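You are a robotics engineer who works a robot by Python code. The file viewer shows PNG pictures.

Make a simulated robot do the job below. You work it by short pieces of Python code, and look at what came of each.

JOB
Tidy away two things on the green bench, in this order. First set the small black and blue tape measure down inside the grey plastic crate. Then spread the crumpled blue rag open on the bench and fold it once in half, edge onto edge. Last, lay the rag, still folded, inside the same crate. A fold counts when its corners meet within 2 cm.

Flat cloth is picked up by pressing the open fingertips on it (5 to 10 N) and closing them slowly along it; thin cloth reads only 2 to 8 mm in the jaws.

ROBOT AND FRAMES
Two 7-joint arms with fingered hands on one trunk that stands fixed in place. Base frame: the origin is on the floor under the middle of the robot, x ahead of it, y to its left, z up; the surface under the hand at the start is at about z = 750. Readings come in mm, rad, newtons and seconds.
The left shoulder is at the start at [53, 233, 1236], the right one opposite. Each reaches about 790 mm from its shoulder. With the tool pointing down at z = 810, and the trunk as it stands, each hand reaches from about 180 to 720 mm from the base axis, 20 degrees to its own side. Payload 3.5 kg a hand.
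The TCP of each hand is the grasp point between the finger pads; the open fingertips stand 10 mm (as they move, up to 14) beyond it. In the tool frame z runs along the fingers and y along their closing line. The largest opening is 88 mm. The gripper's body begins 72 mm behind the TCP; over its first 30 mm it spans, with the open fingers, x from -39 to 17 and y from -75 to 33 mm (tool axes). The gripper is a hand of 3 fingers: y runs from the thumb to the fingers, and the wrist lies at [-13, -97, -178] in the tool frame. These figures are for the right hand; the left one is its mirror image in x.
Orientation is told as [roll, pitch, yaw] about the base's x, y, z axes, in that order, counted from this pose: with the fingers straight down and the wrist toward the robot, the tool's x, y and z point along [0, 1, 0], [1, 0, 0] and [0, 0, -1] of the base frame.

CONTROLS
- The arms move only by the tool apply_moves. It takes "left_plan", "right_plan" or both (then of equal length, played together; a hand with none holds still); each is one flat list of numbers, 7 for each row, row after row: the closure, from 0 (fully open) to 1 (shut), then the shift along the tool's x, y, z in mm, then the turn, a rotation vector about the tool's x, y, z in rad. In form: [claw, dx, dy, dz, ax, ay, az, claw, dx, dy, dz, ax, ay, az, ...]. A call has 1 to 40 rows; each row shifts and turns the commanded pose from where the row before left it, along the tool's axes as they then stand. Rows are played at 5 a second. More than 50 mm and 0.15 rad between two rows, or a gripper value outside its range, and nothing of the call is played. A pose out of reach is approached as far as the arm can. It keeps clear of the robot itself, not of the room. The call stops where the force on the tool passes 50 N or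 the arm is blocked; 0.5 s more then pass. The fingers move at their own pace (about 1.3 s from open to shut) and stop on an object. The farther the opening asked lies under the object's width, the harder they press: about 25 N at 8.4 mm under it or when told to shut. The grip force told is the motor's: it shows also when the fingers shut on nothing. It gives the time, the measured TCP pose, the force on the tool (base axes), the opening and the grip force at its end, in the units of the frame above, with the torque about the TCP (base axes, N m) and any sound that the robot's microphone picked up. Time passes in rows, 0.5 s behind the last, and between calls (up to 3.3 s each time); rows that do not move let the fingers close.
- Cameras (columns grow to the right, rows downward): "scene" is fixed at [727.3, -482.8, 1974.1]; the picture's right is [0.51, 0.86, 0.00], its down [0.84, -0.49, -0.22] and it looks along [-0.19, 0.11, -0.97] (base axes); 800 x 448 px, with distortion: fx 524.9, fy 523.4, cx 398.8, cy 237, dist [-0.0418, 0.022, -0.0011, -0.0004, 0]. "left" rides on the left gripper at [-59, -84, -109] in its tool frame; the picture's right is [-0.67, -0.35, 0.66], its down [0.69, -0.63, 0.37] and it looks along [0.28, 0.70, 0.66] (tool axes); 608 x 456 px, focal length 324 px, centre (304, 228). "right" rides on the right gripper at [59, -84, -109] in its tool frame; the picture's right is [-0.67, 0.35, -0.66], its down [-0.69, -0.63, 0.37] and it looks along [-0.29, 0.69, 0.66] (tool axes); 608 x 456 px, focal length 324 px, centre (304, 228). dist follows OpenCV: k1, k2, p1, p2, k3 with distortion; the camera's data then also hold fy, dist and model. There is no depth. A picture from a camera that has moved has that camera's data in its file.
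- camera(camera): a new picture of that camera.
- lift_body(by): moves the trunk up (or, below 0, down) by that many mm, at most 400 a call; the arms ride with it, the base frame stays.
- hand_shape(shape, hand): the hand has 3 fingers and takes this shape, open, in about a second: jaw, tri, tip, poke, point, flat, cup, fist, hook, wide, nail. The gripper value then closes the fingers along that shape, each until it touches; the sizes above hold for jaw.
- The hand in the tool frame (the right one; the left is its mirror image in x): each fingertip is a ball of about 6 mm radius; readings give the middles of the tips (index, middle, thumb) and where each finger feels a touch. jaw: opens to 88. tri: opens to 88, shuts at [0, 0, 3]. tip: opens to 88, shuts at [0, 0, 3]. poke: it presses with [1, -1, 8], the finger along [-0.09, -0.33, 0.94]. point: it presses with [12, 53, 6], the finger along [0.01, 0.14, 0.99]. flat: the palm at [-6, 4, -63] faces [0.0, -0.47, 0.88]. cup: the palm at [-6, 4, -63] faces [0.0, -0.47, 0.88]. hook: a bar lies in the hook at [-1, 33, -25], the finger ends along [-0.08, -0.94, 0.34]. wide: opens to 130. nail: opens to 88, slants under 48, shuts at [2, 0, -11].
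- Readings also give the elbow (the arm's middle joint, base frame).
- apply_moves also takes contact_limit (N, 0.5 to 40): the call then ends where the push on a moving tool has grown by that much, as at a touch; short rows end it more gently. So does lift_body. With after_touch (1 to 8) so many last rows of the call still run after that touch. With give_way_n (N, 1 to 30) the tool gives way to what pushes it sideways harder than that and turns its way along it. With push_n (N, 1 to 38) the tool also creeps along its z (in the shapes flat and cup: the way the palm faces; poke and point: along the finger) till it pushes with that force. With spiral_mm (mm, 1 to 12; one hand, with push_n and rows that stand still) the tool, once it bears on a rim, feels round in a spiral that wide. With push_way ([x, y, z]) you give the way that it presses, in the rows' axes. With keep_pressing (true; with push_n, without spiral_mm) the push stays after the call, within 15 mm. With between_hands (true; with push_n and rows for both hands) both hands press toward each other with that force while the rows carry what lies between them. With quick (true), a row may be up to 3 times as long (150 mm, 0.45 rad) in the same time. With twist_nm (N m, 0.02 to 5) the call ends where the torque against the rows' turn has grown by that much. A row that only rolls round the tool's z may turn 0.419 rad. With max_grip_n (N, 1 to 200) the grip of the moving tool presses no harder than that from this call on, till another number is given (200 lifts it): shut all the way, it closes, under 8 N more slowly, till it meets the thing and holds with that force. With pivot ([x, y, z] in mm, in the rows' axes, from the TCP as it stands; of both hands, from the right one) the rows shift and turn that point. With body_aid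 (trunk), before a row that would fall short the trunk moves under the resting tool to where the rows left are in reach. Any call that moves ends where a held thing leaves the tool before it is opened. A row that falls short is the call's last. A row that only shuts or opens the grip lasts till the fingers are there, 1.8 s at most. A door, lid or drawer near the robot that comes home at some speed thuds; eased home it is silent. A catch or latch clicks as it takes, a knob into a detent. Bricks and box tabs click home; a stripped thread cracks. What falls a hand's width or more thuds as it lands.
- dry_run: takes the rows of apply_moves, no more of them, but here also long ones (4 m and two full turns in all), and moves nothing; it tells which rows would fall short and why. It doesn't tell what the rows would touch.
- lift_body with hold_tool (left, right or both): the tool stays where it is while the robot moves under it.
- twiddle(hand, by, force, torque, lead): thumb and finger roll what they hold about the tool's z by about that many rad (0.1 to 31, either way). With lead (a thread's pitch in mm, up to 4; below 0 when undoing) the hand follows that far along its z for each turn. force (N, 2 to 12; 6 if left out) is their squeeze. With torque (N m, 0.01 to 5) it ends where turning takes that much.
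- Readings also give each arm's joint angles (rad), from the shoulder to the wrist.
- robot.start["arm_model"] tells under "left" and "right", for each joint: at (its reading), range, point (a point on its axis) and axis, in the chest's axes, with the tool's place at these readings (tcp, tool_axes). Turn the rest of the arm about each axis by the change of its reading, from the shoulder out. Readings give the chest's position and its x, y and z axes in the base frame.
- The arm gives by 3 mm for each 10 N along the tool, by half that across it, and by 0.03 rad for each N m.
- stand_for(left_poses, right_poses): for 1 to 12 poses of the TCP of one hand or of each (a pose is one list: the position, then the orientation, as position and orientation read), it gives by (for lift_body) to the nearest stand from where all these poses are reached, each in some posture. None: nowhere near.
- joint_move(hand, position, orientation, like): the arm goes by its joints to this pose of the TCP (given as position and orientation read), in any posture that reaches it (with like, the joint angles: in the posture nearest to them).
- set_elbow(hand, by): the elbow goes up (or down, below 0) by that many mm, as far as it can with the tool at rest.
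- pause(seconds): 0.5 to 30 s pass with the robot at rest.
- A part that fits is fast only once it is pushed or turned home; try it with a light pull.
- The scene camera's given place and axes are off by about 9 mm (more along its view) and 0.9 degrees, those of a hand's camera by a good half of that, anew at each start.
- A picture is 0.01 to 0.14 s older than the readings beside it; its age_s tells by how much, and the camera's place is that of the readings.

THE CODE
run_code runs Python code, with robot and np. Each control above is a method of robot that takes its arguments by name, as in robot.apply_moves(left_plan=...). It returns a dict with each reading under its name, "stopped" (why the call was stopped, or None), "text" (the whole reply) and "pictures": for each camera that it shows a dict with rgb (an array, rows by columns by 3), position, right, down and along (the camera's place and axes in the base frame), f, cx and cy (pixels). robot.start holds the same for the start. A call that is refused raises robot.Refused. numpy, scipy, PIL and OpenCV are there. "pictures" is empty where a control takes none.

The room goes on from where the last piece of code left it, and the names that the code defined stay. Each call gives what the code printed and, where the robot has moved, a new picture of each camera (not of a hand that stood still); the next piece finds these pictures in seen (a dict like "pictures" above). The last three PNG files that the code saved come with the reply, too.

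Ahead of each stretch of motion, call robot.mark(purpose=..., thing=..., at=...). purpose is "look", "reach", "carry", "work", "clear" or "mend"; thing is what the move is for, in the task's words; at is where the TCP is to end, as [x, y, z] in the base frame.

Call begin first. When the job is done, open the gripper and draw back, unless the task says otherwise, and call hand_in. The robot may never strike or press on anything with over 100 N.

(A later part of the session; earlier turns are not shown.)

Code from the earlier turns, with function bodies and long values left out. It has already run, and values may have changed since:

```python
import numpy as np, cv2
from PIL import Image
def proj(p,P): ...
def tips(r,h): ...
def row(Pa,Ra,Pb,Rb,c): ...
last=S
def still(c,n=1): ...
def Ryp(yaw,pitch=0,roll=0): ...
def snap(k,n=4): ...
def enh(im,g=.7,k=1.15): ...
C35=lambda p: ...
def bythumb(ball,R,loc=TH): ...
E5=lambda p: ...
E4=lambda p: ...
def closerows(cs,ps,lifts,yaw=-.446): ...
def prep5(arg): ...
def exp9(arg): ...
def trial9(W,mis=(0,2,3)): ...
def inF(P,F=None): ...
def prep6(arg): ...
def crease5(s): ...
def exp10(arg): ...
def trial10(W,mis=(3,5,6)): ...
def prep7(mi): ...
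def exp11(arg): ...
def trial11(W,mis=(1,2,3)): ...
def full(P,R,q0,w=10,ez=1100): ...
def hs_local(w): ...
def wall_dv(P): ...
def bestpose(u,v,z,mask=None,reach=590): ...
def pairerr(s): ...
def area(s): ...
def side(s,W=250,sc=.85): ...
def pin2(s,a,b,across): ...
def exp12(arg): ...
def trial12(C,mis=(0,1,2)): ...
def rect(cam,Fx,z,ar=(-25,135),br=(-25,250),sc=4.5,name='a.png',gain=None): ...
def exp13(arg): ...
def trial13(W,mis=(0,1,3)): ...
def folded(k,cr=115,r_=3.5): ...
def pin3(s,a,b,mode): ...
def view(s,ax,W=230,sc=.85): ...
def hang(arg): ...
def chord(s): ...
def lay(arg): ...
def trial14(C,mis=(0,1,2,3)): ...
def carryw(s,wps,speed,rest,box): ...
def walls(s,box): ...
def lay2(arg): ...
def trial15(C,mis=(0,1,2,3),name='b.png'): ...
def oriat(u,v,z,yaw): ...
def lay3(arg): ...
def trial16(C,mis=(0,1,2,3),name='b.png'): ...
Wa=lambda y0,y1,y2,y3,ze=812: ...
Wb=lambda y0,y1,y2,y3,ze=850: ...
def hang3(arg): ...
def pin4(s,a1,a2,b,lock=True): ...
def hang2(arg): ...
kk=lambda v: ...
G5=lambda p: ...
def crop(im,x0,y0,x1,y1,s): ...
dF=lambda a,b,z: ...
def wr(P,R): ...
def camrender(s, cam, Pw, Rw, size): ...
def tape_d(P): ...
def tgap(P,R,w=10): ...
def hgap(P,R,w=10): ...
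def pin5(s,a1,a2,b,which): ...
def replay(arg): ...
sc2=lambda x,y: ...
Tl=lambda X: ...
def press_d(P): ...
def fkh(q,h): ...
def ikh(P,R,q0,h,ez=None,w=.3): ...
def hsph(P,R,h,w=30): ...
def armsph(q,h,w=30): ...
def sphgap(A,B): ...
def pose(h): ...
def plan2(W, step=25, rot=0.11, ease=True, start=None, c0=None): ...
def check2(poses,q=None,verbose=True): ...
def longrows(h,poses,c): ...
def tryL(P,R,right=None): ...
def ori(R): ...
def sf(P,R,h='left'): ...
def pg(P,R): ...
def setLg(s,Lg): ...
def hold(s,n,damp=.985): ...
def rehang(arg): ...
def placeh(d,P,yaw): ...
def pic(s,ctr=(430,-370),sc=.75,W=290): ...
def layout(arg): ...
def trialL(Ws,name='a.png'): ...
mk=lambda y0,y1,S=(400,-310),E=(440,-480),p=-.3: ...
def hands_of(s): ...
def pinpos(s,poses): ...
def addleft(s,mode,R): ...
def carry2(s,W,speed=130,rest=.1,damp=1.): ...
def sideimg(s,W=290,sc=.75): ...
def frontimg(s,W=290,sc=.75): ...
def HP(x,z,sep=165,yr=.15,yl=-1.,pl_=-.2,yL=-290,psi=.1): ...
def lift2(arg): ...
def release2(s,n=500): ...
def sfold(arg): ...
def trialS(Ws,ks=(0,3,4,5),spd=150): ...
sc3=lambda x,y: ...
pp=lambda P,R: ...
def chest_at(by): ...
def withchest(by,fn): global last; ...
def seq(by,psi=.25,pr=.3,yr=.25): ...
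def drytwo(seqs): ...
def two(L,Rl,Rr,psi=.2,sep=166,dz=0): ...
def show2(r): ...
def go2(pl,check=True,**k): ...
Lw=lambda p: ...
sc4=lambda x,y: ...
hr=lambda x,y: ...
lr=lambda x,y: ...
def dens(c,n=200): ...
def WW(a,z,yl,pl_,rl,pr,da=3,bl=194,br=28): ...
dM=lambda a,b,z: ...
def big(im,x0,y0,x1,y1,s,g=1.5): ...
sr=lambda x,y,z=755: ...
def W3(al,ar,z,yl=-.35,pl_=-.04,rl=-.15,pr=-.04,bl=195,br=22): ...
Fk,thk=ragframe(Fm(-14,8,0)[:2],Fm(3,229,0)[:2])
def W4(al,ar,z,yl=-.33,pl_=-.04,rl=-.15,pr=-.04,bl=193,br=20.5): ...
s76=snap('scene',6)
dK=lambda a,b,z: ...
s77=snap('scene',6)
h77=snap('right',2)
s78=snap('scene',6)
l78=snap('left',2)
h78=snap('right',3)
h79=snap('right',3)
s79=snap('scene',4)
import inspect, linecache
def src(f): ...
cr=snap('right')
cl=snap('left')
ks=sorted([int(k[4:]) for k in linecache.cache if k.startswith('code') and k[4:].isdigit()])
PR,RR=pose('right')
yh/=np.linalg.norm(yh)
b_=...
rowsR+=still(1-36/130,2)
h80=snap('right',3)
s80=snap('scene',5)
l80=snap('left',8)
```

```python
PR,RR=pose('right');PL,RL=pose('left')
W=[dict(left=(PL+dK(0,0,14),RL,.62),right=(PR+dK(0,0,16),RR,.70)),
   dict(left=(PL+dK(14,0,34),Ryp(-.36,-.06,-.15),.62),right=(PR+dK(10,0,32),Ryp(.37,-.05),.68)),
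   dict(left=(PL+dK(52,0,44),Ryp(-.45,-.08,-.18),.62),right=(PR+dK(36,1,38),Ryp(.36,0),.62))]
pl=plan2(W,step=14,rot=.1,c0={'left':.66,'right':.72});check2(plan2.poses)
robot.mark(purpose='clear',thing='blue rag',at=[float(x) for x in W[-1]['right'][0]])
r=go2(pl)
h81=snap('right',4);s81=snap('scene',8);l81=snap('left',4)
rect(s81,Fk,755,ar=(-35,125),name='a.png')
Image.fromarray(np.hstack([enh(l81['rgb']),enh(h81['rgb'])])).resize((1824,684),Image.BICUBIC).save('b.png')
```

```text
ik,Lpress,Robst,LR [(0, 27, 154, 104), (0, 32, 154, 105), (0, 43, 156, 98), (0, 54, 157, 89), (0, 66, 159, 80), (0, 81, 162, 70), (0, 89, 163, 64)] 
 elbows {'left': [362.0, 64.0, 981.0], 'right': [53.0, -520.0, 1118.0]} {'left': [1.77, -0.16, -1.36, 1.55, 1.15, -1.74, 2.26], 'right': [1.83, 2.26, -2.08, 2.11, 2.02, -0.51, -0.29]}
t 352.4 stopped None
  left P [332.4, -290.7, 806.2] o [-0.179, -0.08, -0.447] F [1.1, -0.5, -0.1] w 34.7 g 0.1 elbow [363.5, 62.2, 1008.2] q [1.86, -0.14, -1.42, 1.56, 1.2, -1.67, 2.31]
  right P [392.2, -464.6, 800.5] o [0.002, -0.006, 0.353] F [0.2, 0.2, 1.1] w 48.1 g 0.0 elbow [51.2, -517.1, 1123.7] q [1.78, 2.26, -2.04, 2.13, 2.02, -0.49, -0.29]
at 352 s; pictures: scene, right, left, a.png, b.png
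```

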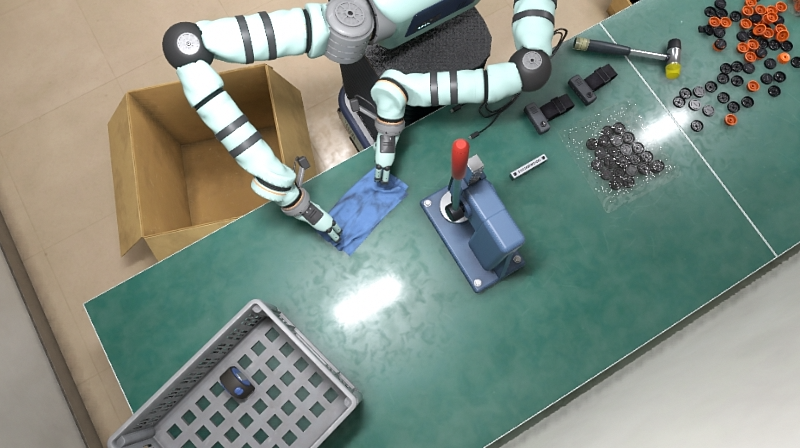

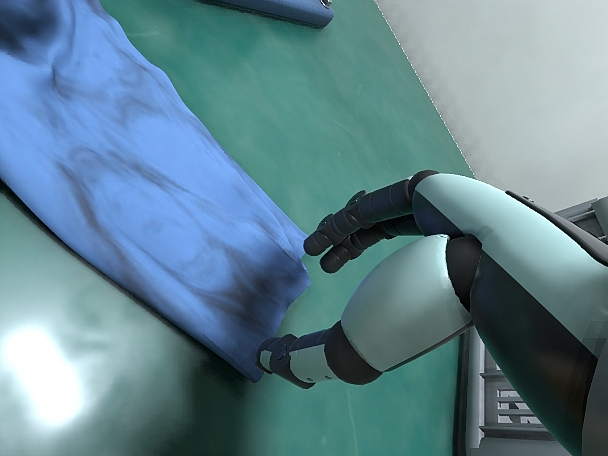

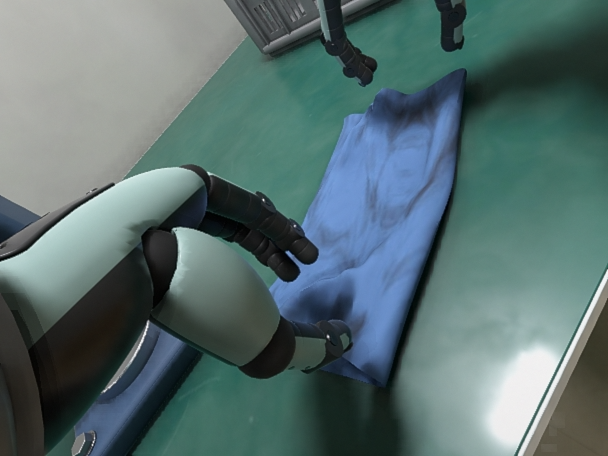

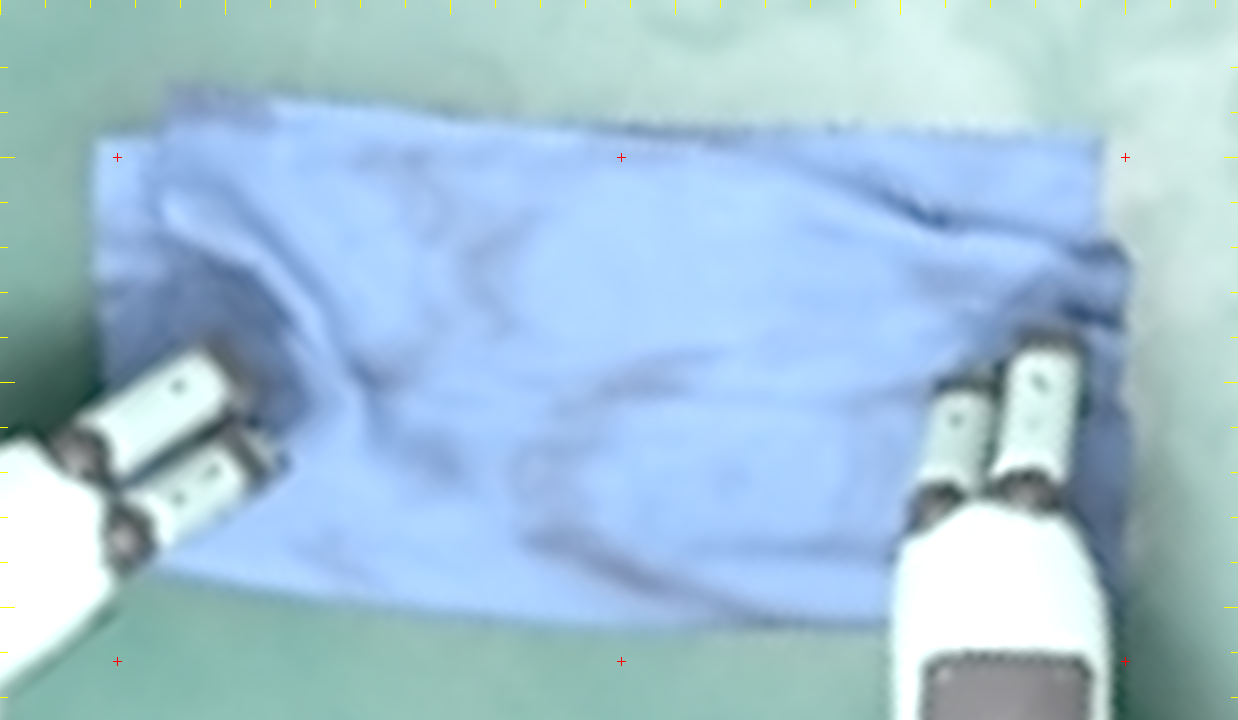

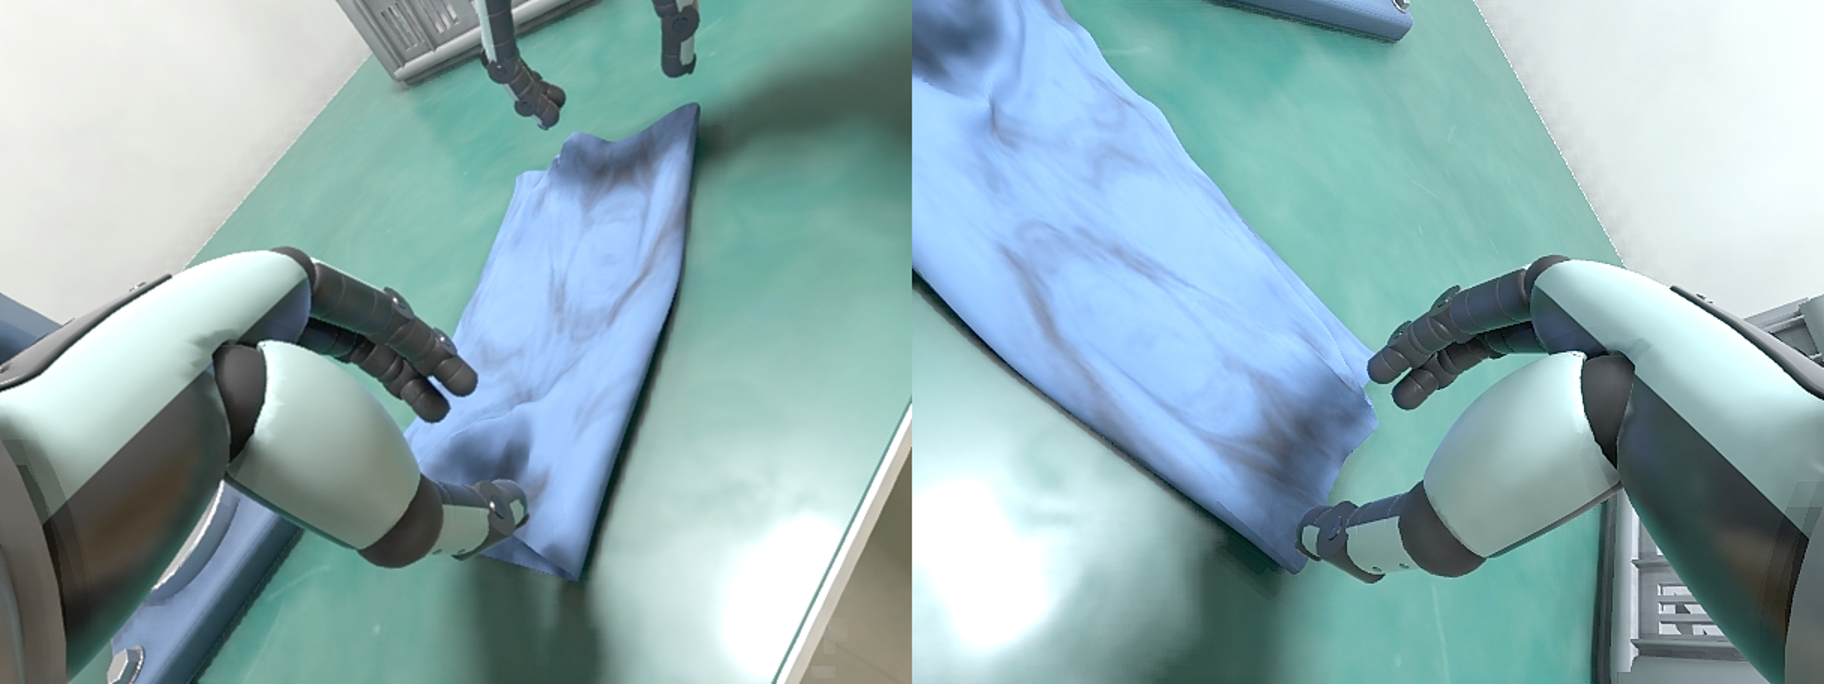

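```python
h81=snap('right',10);l81=snap('left',10);s81=snap('scene',16)
Image.fromarray(np.hstack([big(l81['rgb'],330,55,480,175,6,1.25),big(h81['rgb'],200,205,350,325,6,1.4)])).save('a.png')
Image.fromarray(np.hstack([rect(s81,Fk,755,ar=(-25,75),br=(-15,85),sc=9,name=None),rect(s81,Fk,755,ar=(-25,75),br=(145,245),sc=9,name=None)])).save('b.png')
Image.fromarray(np.vstack([rect(h81,Fk,757,ar=(-35,125),name=None),rect(l81,Fk,757,ar=(-35,125),name=None)])).save('c.png')
```

```text
at 352 s; pictures: a.png, b.png, c.png
```

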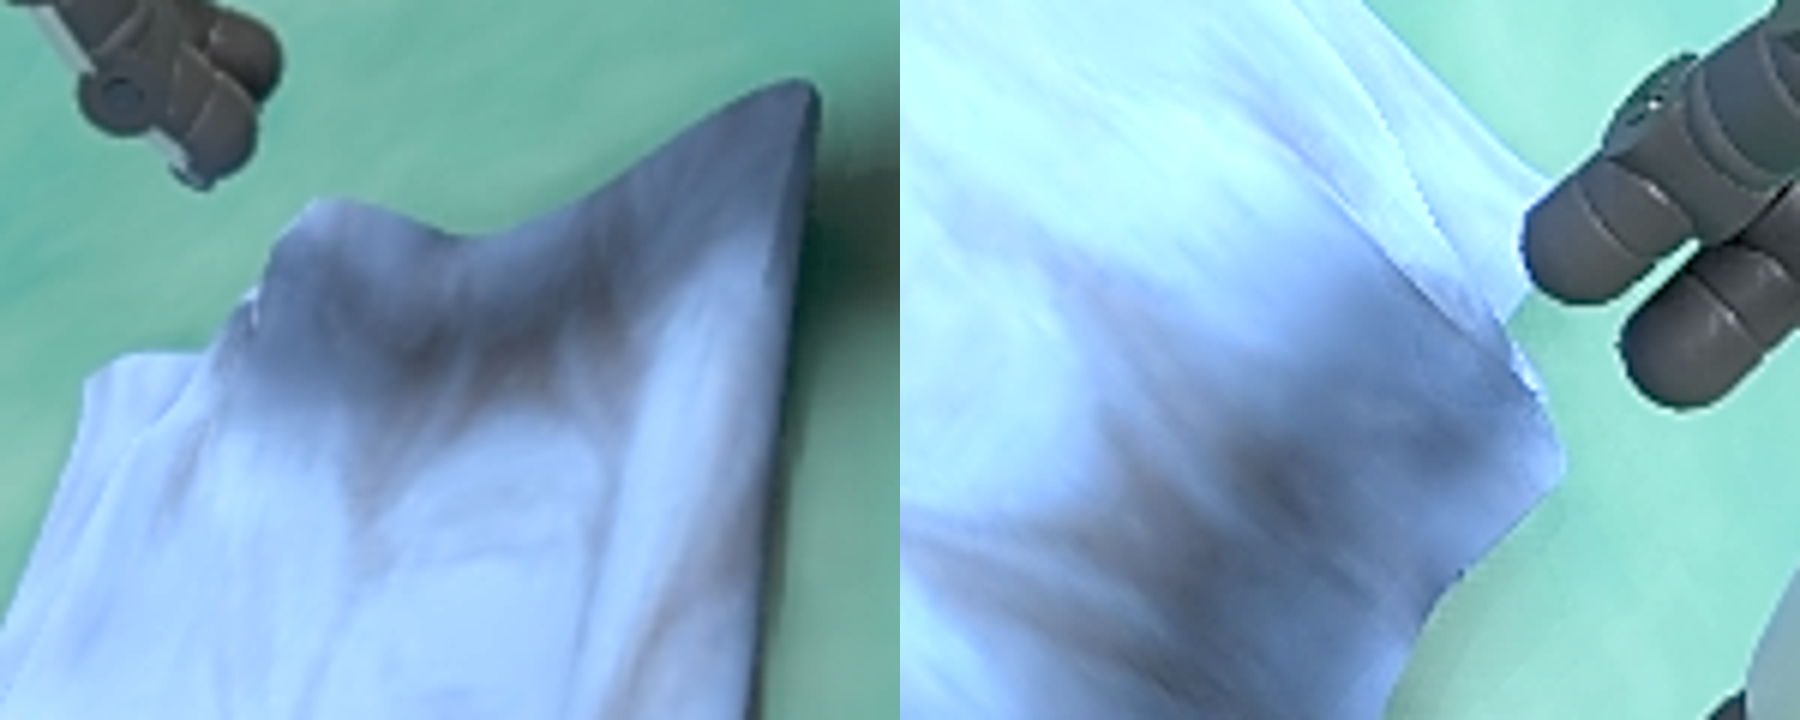

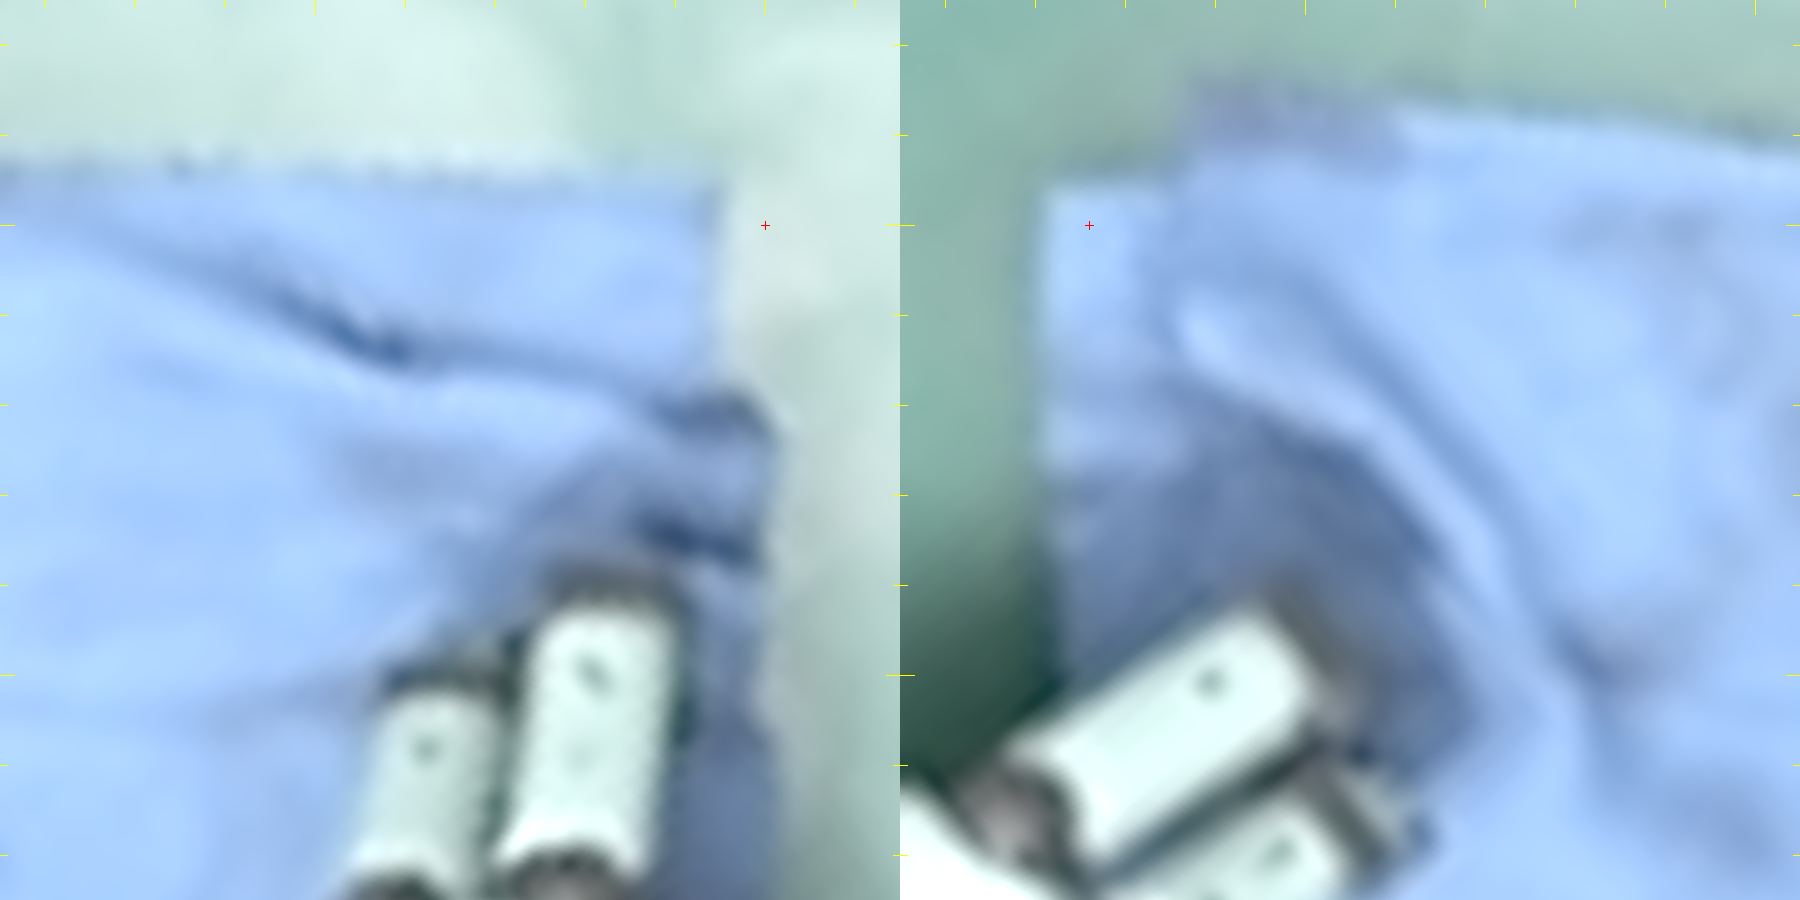

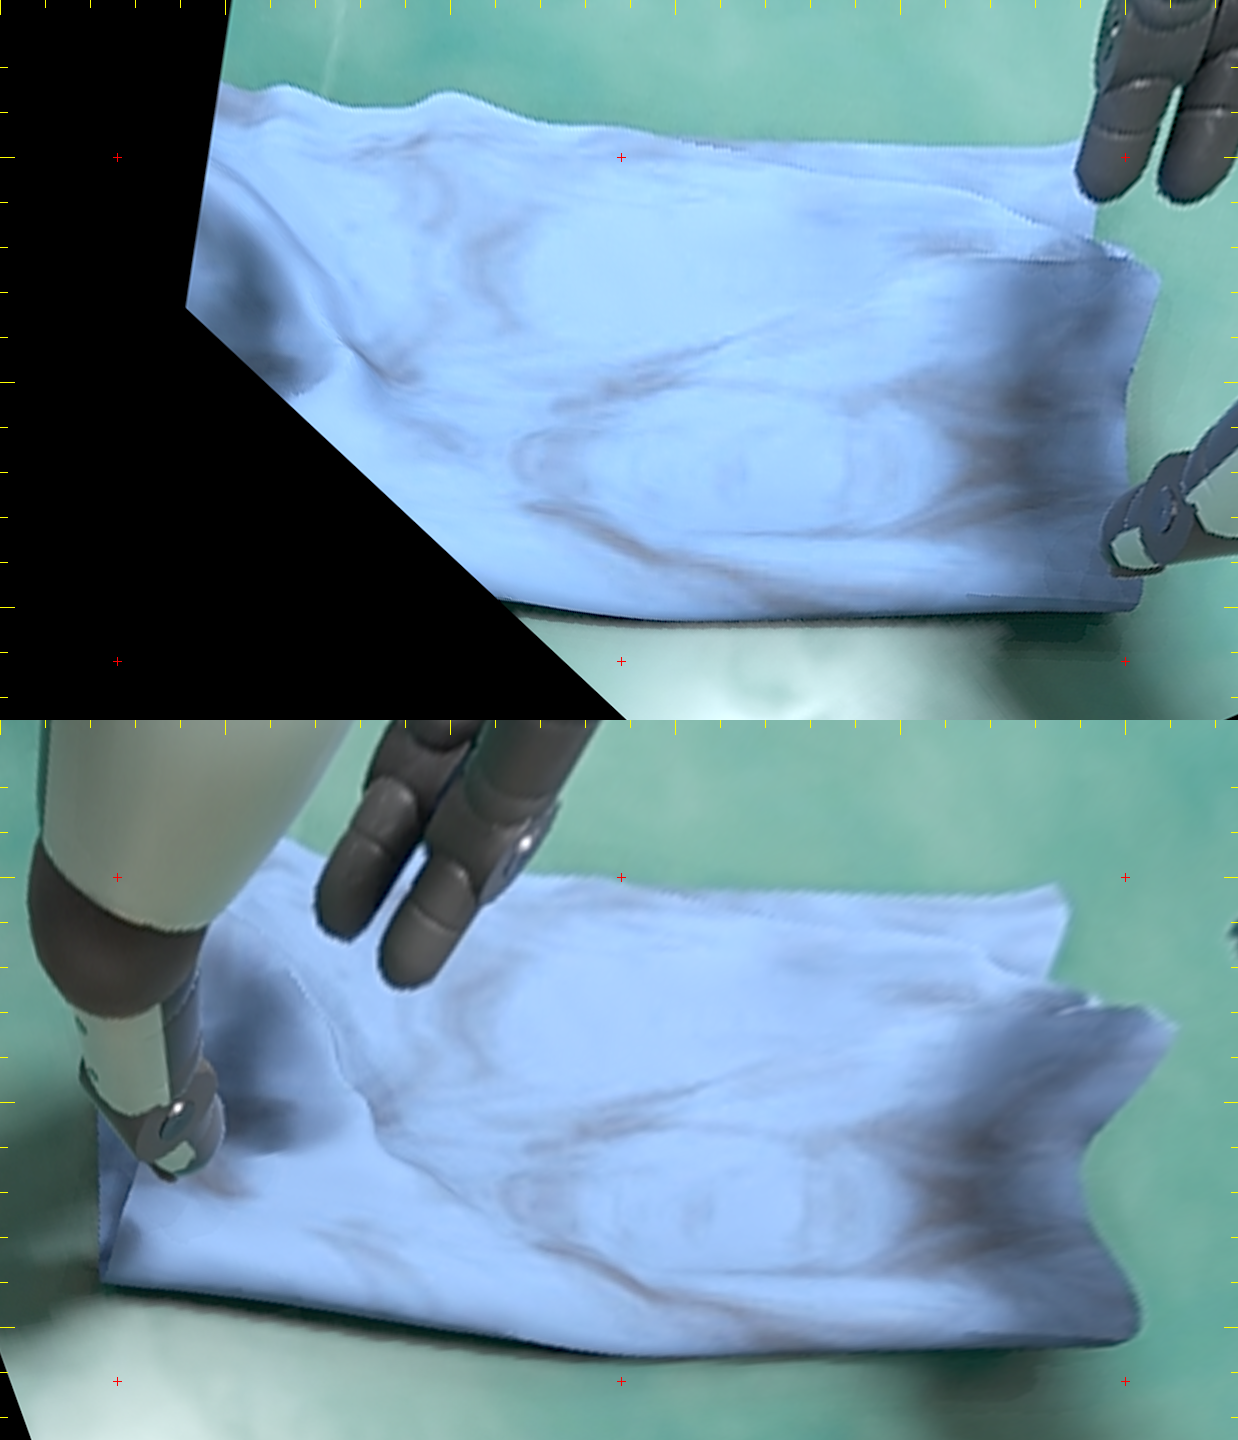

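```python
def rg(s,**k):
    im=rect(s,Fk,755,ar=(-20,70),br=(-20,40),sc=7.5,name=None,gain=1);
    a=np.arange(-20,70,1/7.5);b=np.arange(40,-20,-1/7.5);A_,B_=np.meshgrid(a,b,indexing='ij');o_=Fk(0,0,755);X=o_+A_[...,None]*(Fk(1,0,755)-o_)+B_[...,None]*(Fk(0,1,755)-o_)
    uv=np.array(proj(s,X.reshape(-1,3))).reshape(X.shape[:2]+(2,)).astype('f4');im=cv2.remap(np.array(s['rgb']).astype('f4'),uv[...,0],uv[...,1],cv2.INTER_LANCZOS4)
    return (np.clip(im/200,0,1)**.7*255).astype('u1')
Image.fromarray(np.hstack([rg(s) for s in (s78,s79,s80,s81)])).save('a.png')
Image.fromarray(np.hstack([big(h79['rgb'],270,215,360,335,9,1.7),big(cl['rgb'],390,0,480,120,9,1.3)])).save('b.png')
```

```text
at 352 s; pictures: a.png, b.png
```

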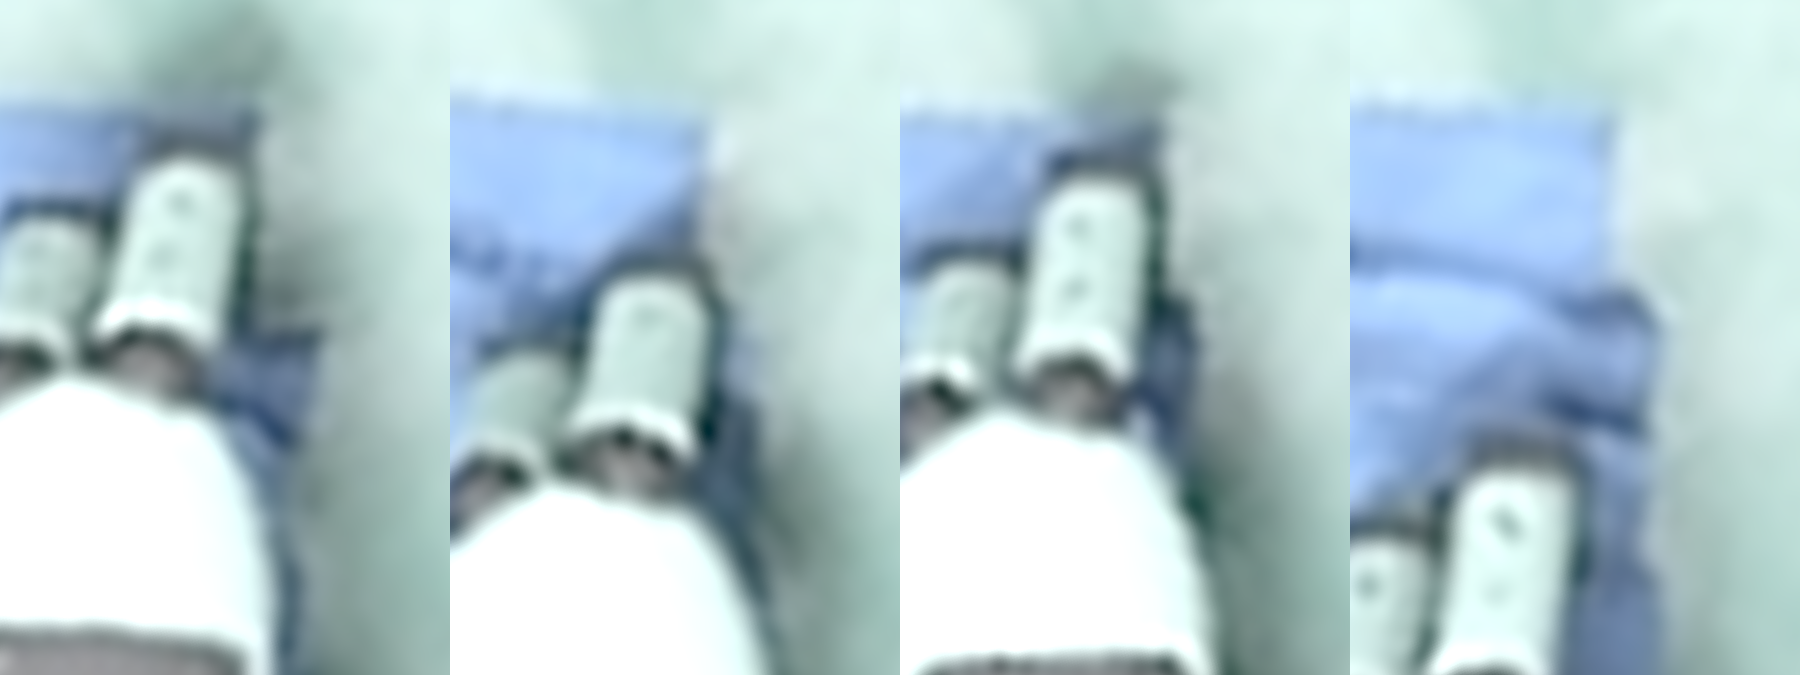

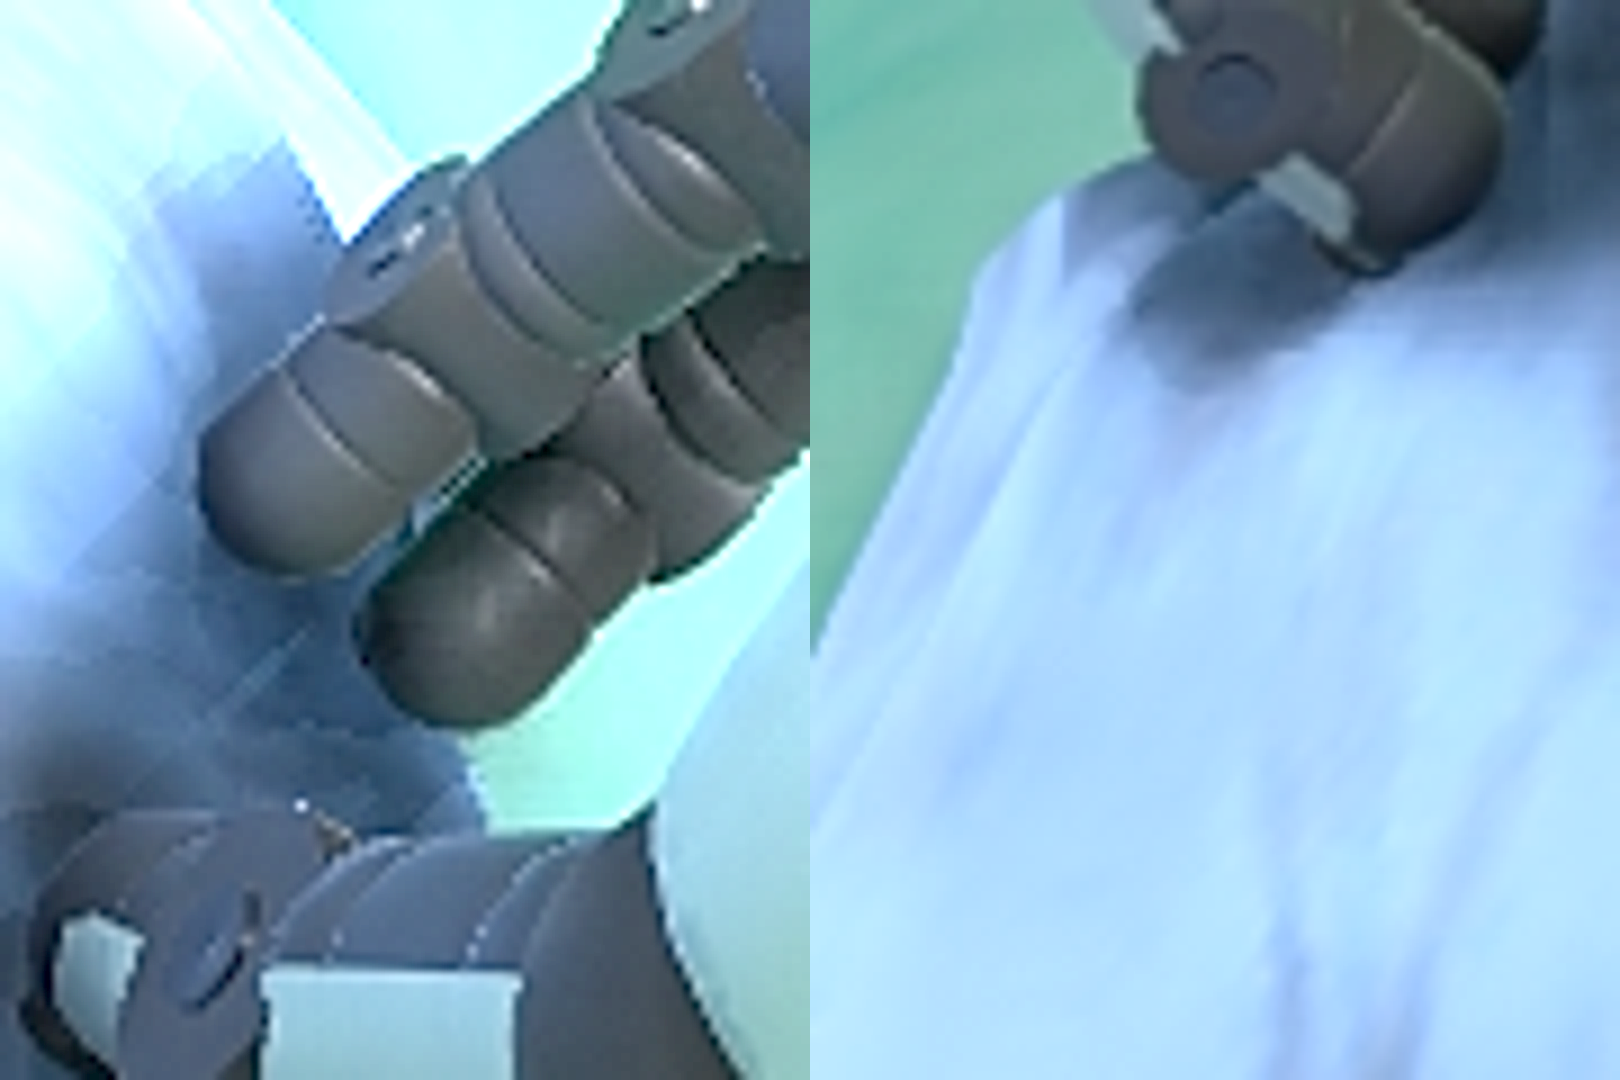

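```python
RRs=Ryp(.357,-.025);RLs=Ryp(-.36,-.2,-.16)
thL=np.array([0,-12.7,3.])
def PLs(a,b,z,R=RLs): return Fk(a,b,z)-R@thL
W=[dict(left=(PLs(25,207,796),Ryp(-.42,-.15,-.17),.75),right=(Fk(52,15,791),RRs,.75)),
   dict(left=(PLs(-6,204,778),RLs,.864),right=(Fk(43,13.5,781),RRs,.815)),
   dict(left=(PLs(-10,203,768),RLs,.864),right=(Fk(42.5,13.5,773),RRs,.815))]
pl=plan2(W,step=14,rot=.1,c0={'left':.62,'right':.62});o,q=check2(plan2.poses)
print(robot.dry_run(**pl)['text'][:300])
check2({'left':[(PLs(-10,203,758),RLs),(PLs(-8,217,758),RLs)],'right':[(Fk(42.5,13.5,762),RRs),(Fk(31,16,762),Ryp(.44,-.025))]},q)
print([ (j['range']) for j in robot.start['arm_model']['left']['joints']] if 'joints' in robot.start['arm_model']['left'] else robot.start['arm_model']['left'].keys())
for t_ in ([-5,12.7,3],[9,12.7,3]): print(inF(PLs(-10,203,758)+RLs@t_,Fk))
```

```text
ik,Lpress,Robst,LR [(0, 83, 161, 69), (0, 70, 159, 78), (0, 59, 157, 88), (0, 48, 156, 98), (0, 37, 154, 107), (0, 26, 153, 117), (0, 18, 152, 123), (0, 15, 151, 122), (0, 15, 151, 122)] 
 elbows {'left': [380.0, 89.0, 990.0], 'right': [102.0, -528.0, 1119.0]} {'left': [1.79, -0.05, -1.53, 1.49, 0.98, -1.55, 2.29], 'right': [1.78, 2.09, -2.13, 2.04, 1.99, -0.31, -0.33]}
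every row is in reach
left fingertips at the last pose, as now bent (base frame): [[435.0, -278.0, 774.0], [442.0, -266.0, 772.0], [396.0, -258.0, 765.0]]
right fingertips at the last pose, as now bent (base frame): [[448.0, -441.0, 771.0], [453.0, -453.0, 770.0], [392.0, -467.0, 769.0]]
ik,Lpress,Robst,LR [(0, 10, 151, 121), (0, -1, 148, 139)] 
 elbows {'left': [383.0, 98.0, 984.0], 'right': [122.0, -529.0, 1116.0]} {'left': [1.76, -0.03, -1.55, 1.55, 0.96, -1.58, 2.33], 'right': [1.85, 2.02, -2.22, 1.98, 2.21, -0.3, -0.59]}
dict_keys(['at', 'range', 'point', 'axis', 'slides', 'tcp', 'tool_axes'])
[-25.4 183.  763.8]
[-34.8 193.2 761.6]
at 352 s; pictures: scene
```

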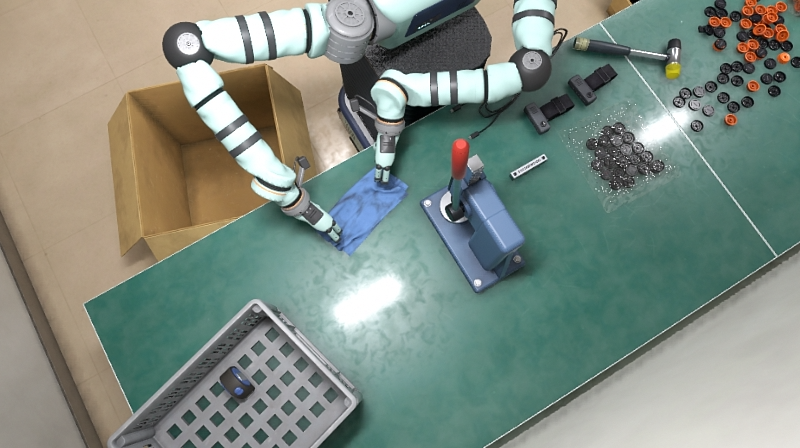

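```python
print(last['left_fingertips'],robot.start['arm_model']['left']['range'])
RLs=Ryp(-.40,.08,-.25)
mid=np.array(last['left_fingertips'][1],float)
def PLs(a,b,z,R=None): return Fk(a,b,z)-(RLs if R is None else R)@mid
for t_ in last['left_fingertips']: print(inF(PLs(-10,203,758)+RLs@np.array(t_),Fk))
Rm=Ryp(-.43,0,-.22)
W=[dict(left=(PLs(18,201,795,Rm),Rm,.62),right=(Fk(52,15,791),RRs,.75)),
   dict(left=(PLs(-6,203,779),RLs,.62),right=(Fk(43,13.5,781),RRs,.815)),
   dict(left=(PLs(-10,203,769),RLs,.62),right=(Fk(42.5,13.5,774),RRs,.815))]
pl=plan2(W,step=14,rot=.1,c0={'left':.62,'right':.62});o,q=check2(plan2.poses)
print(robot.dry_run(**pl)['text'][:300])
check2({'left':[(PLs(-10,203,758),RLs),(PLs(-8,217,758),RLs)],'right':[(Fk(42.5,13.5,762),RRs),(Fk(31,16,762),Ryp(.44,-.025))]},q)
print(PLs(-8,217,758)+RLs@mid)
```

```text
[[-4.6, 21.8, 3.2], [9.9, 22.8, 2.4], [0.0, -22.3, 2.2]] [[-1.15192, 2.96706], [-0.40143, 2.56563], [-2.56563, 2.56563], [0.03491, 2.51327], [-2.86234, 2.86234], [-2.86234, 2.86234], [-3.00197, 3.00197]]
[  0.3 193.2 760.9]
[-10. 203. 758.]
[ 29.1 226.8 764.2]
ik,Lpress,Robst,LR [(0, 82, 160, 71), (0, 67, 156, 88), (0, 53, 154, 105), (0, 37, 152, 123), (0, 24, 151, 129), (0, 19, 151, 129)] 
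 elbows {'left': [385.0, 102.0, 983.0], 'right': [101.0, -528.0, 1120.0]} {'left': [1.74, -0.01, -1.41, 1.51, 1.22, -1.48, 2.12], 'right': [1.78, 2.09, -2.13, 2.04, 1.99, -0.32, -0.32]}
every row is in reach
left fingertips at the last pose, as now bent (base frame): [[399.0, -275.0, 771.0], [405.0, -263.0, 767.0], [360.0, -253.0, 774.0]]
right fingertips at the last pose, as now bent (base frame): [[447.0, -441.0, 772.0], [453.0, -453.0, 771.0], [392.0, -467.0, 770.0]]
ik,Lpress,Robst,LR [(0, 17, 151, 129), (0, 16, 148, 145)] 
 elbows {'left': [388.0, 112.0, 976.0], 'right': [122.0, -529.0, 1116.0]} {'left': [1.72, 0.02, -1.43, 1.57, 1.19, -1.49, 2.16], 'right': [1.85, 2.02, -2.22, 1.98, 2.21, -0.3, -0.59]}
[ 398.5 -249.3  758. ]
at 352 s; pictures: scene
```

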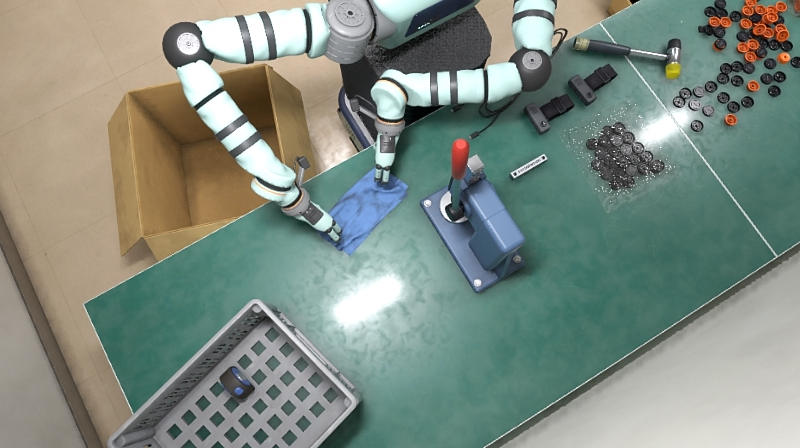

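```python
robot.mark(purpose='mend',thing='blue rag',at=[float(x) for x in W[-1]['right'][0]])
r=go2(pl)
for h in ('left','right'): print(h,[inF(t_,Fk).tolist() for t_ in tips(last,h)])
h82=snap('right',4);l82=snap('left',4)
def marks(cam,pts,im=None):
    im=np.ascontiguousarray(cam['rgb'].copy())
    return im
def bigm(cam,x0,y0,x1,y1,s,pts,g=1.4):
    im=np.ascontiguousarray(big(cam['rgb'],x0,y0,x1,y1,s,g))
    for p in pts:
        u,v=np.array(proj(cam,p)).ravel()[:2];cv2.drawMarker(im,(int((u-x0+.5)*s),int((v-y0+.5)*s)),(255,0,0),cv2.MARKER_CROSS,15,2)
    return im
dn=lambda h,z:[np.r_[t_[:2],z] for t_ in tips(last,h)]
Image.fromarray(np.hstack([bigm(l82,240,210,420,390,5,dn('left',754)),bigm(h82,200,210,380,390,5,dn('right',757),1.6)])).save('a.png')
```

```text
t 354.0 stopped None
  left P [382.1, -261.5, 773.7] o [-0.252, 0.081, -0.407] F [-0.9, 0.4, -0.1] w 34.7 g 0.1 elbow [387.1, 96.8, 1020.1] q [1.88, 0.01, -1.52, 1.52, 1.27, -1.34, 2.18]
  right P [421.3, -456.5, 772.5] o [-0.001, -0.017, 0.356] F [-0.2, -0.1, 0.3] w 25.2 g 0.0 elbow [97.3, -526.4, 1121.7] q [1.77, 2.1, -2.11, 2.05, 1.96, -0.33, -0.28]
left [[-0.3, 192.6, 770.0], [-10.7, 202.3, 767.1], [28.2, 226.4, 773.4]]
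right [[28.0, 20.0, 770.8], [26.6, 6.2, 769.8], [59.5, 14.4, 772.0]]
at 354 s; pictures: scene, right, left, a.png
```

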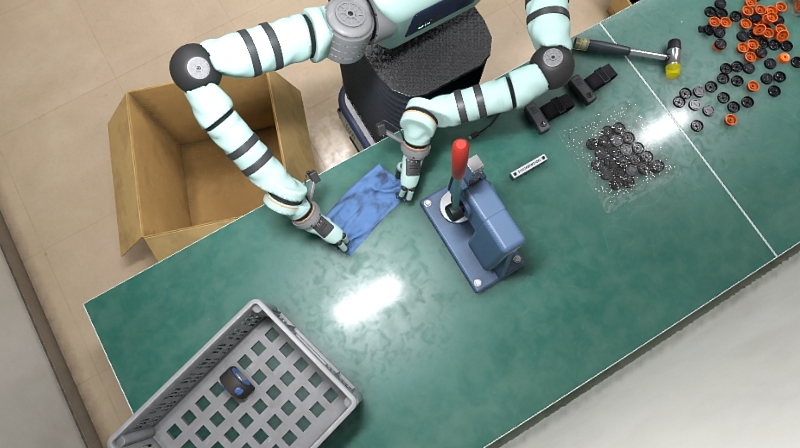

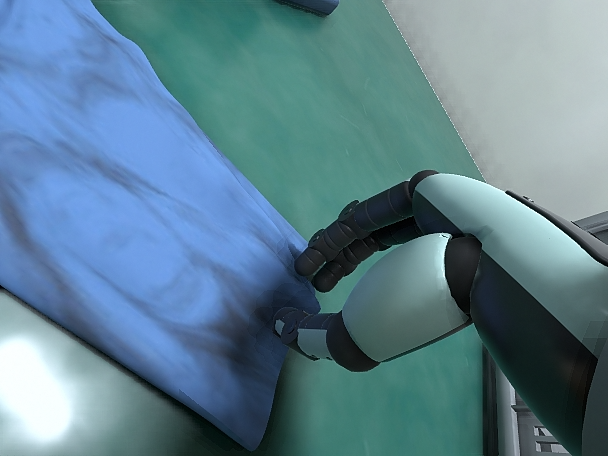

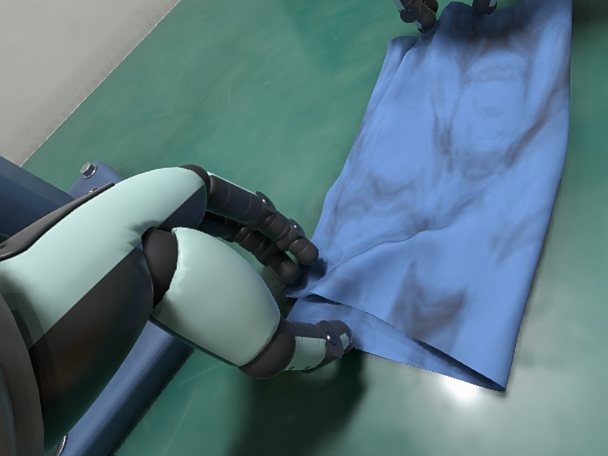

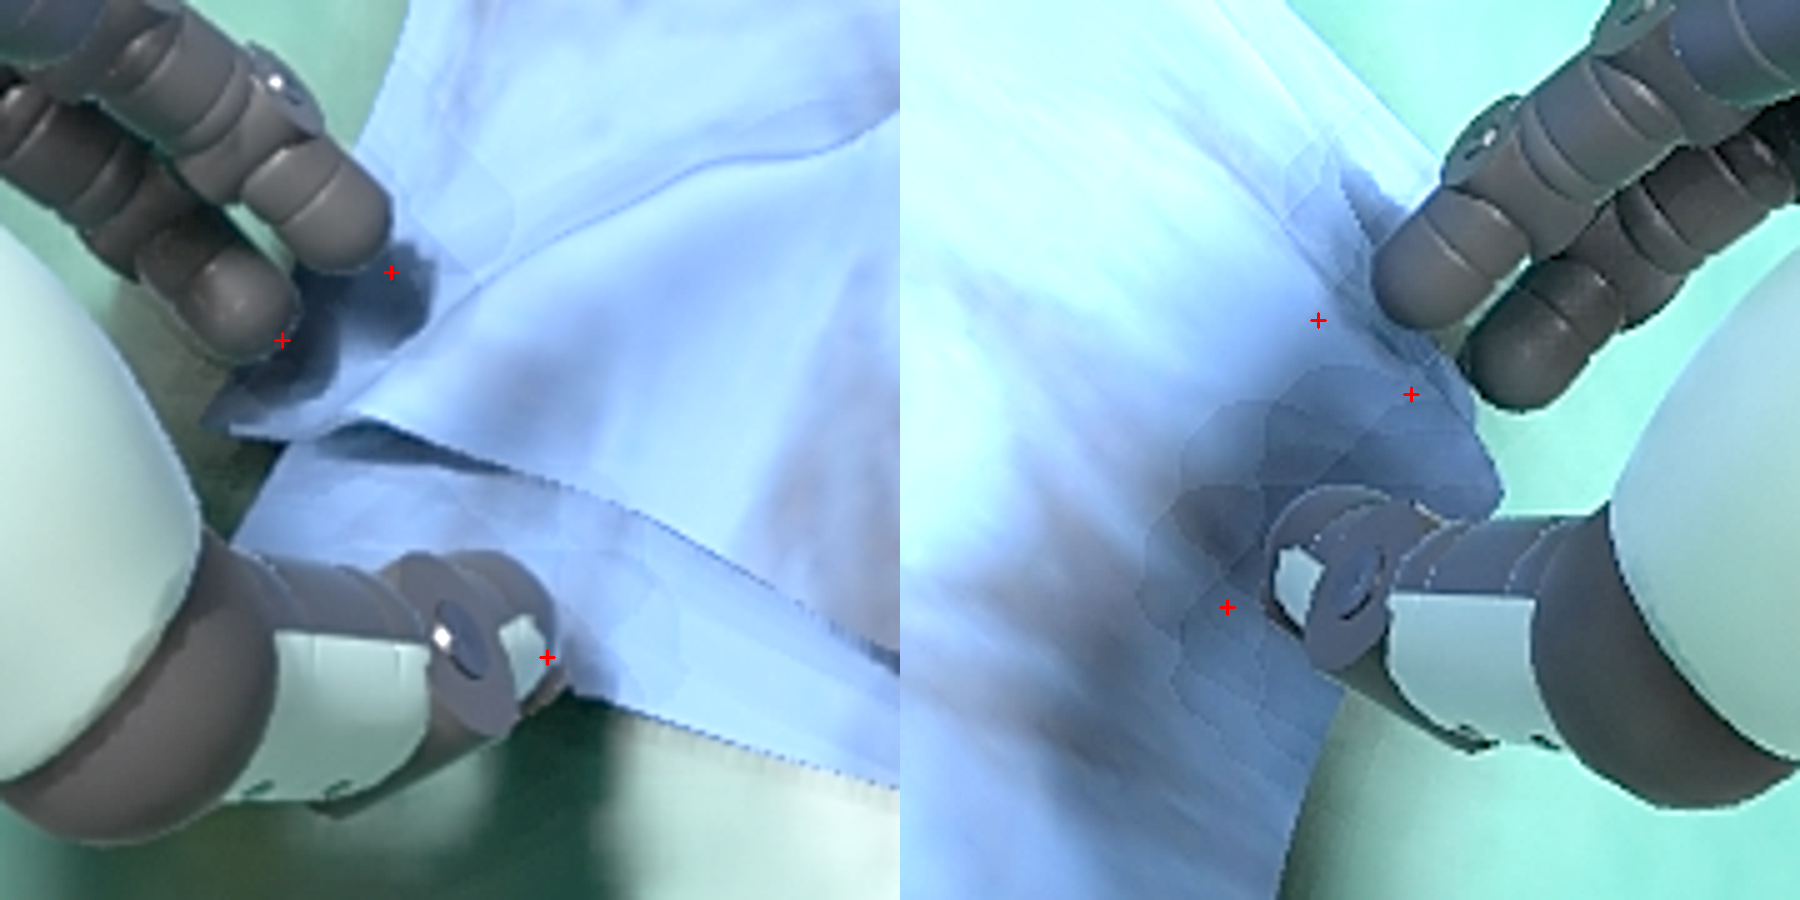

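```python
print(last['right_fingertips'],last['right_width']);rr=robot.camera(camera='right');print(rr['text'][:1500])
for nm in ('h79','h80','h81','h82'): pass
```

```text
[[5.1, 14.9, 1.9], [-8.7, 16.3, 3.0], [-0.5, -16.6, 0.2]] 25.2
taken
at 354 s; pictures: none, as the robot has not moved
```

```python
R0=Ryp(.357,-.05)
robot.mark(purpose='mend',thing='blue rag',at=[float(x) for x in Fk(31,16,761)])
r=go2(plan2([dict(right=(Fk(41.5,14,757),R0,.815))],step=5,ease=False),contact_limit=2.5)
print([inF(t_,Fk).tolist() for t_ in tips(last,'right')],last['right_fingertips'])
h83=snap('right',3);l83=snap('left',3);s83=snap('scene',5)
PR,RR=pose('right');rowsR=still(.815,3);b_=(PR,RR);n=7
for i in range(1,n+1):
    f=i/n;w=24+f*20
    nr=(PR+dK(-11.5*f,2*f,0),Ryp(.357+.07*f,-.05+.035*f));rowsR+=row(*b_,*nr,1-w/130);b_=nr
rowsR+=still(1-w/130,2)
r=go2(dict(right_plan=[float(x) for x in rowsR]),push_n=5)
print([inF(t_,Fk).tolist() for t_ in tips(last,'right')],last['right_fingertips'])
h84=snap('right',3);s84=snap('scene',5);l84=snap('left',3)
Image.fromarray(np.hstack([big(h83['rgb'],200,190,380,370,5,1.5),big(h84['rgb'],200,190,380,370,5,1.5)])).save('a.png')
Image.fromarray(np.hstack([big(l83['rgb'],360,0,510,120,6,1.3),big(l84['rgb'],360,0,510,120,6,1.3)])).save('b.png')
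rect(s84,Fk,755,ar=(-35,125),name='c.png')
```

```text
t 355.4 stopped stopped in row 4 (right hand): the force on the tool changed by as much as was asked; the commanded pose now lies on the row's line, as far along as the tool got
  left P [382.0, -261.6, 773.9] o [-0.252, 0.079, -0.407] F [0.2, 0.4, -0.4] w 34.7 g 0.1 elbow [387.1, 96.8, 1020.1] q [1.88, 0.01, -1.52, 1.52, 1.27, -1.34, 2.18]
  right P [421.8, -456.9, 762.7] o [-0.004, -0.006, 0.093] F [-0.9, -0.8, 1.6] w 23.2 g 0.0 elbow [102.6, -525.7, 1122.5] q [1.7, 2.08, -2.08, 2.14, 1.04, -0.35, 0.85]
[[25.9, 21.4, 761.1], [23.2, 7.1, 761.1], [61.6, 12.0, 757.8]] [[5.5, 17.2, 2.5], [-9.0, 18.5, 2.7], [-0.5, -19.3, 3.9]]
t 356.7 stopped None
  left P [381.8, -261.2, 774.0] o [-0.252, 0.079, -0.407] F [0.5, -0.7, -0.3] w 34.7 g 0.1 elbow [387.1, 96.8, 1020.1] q [1.88, 0.01, -1.52, 1.52, 1.27, -1.34, 2.17]
  right P [422.5, -457.2, 763.1] o [-0.004, -0.035, 0.246] F [-0.3, -0.2, 4.8] w 26.8 g 0.2 elbow [107.7, -526.0, 1128.5] q [1.56, 2.07, -1.97, 2.09, 1.46, -0.2, 0.25]
[[24.2, 24.3, 761.3], [19.9, 10.1, 761.4], [61.8, 10.2, 758.8]] [[5.9, 19.7, 3.3], [-9.0, 20.4, 3.5], [1.4, -20.3, 2.6]]
at 357 s; pictures: scene, right, a.png, b.png, c.png
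```

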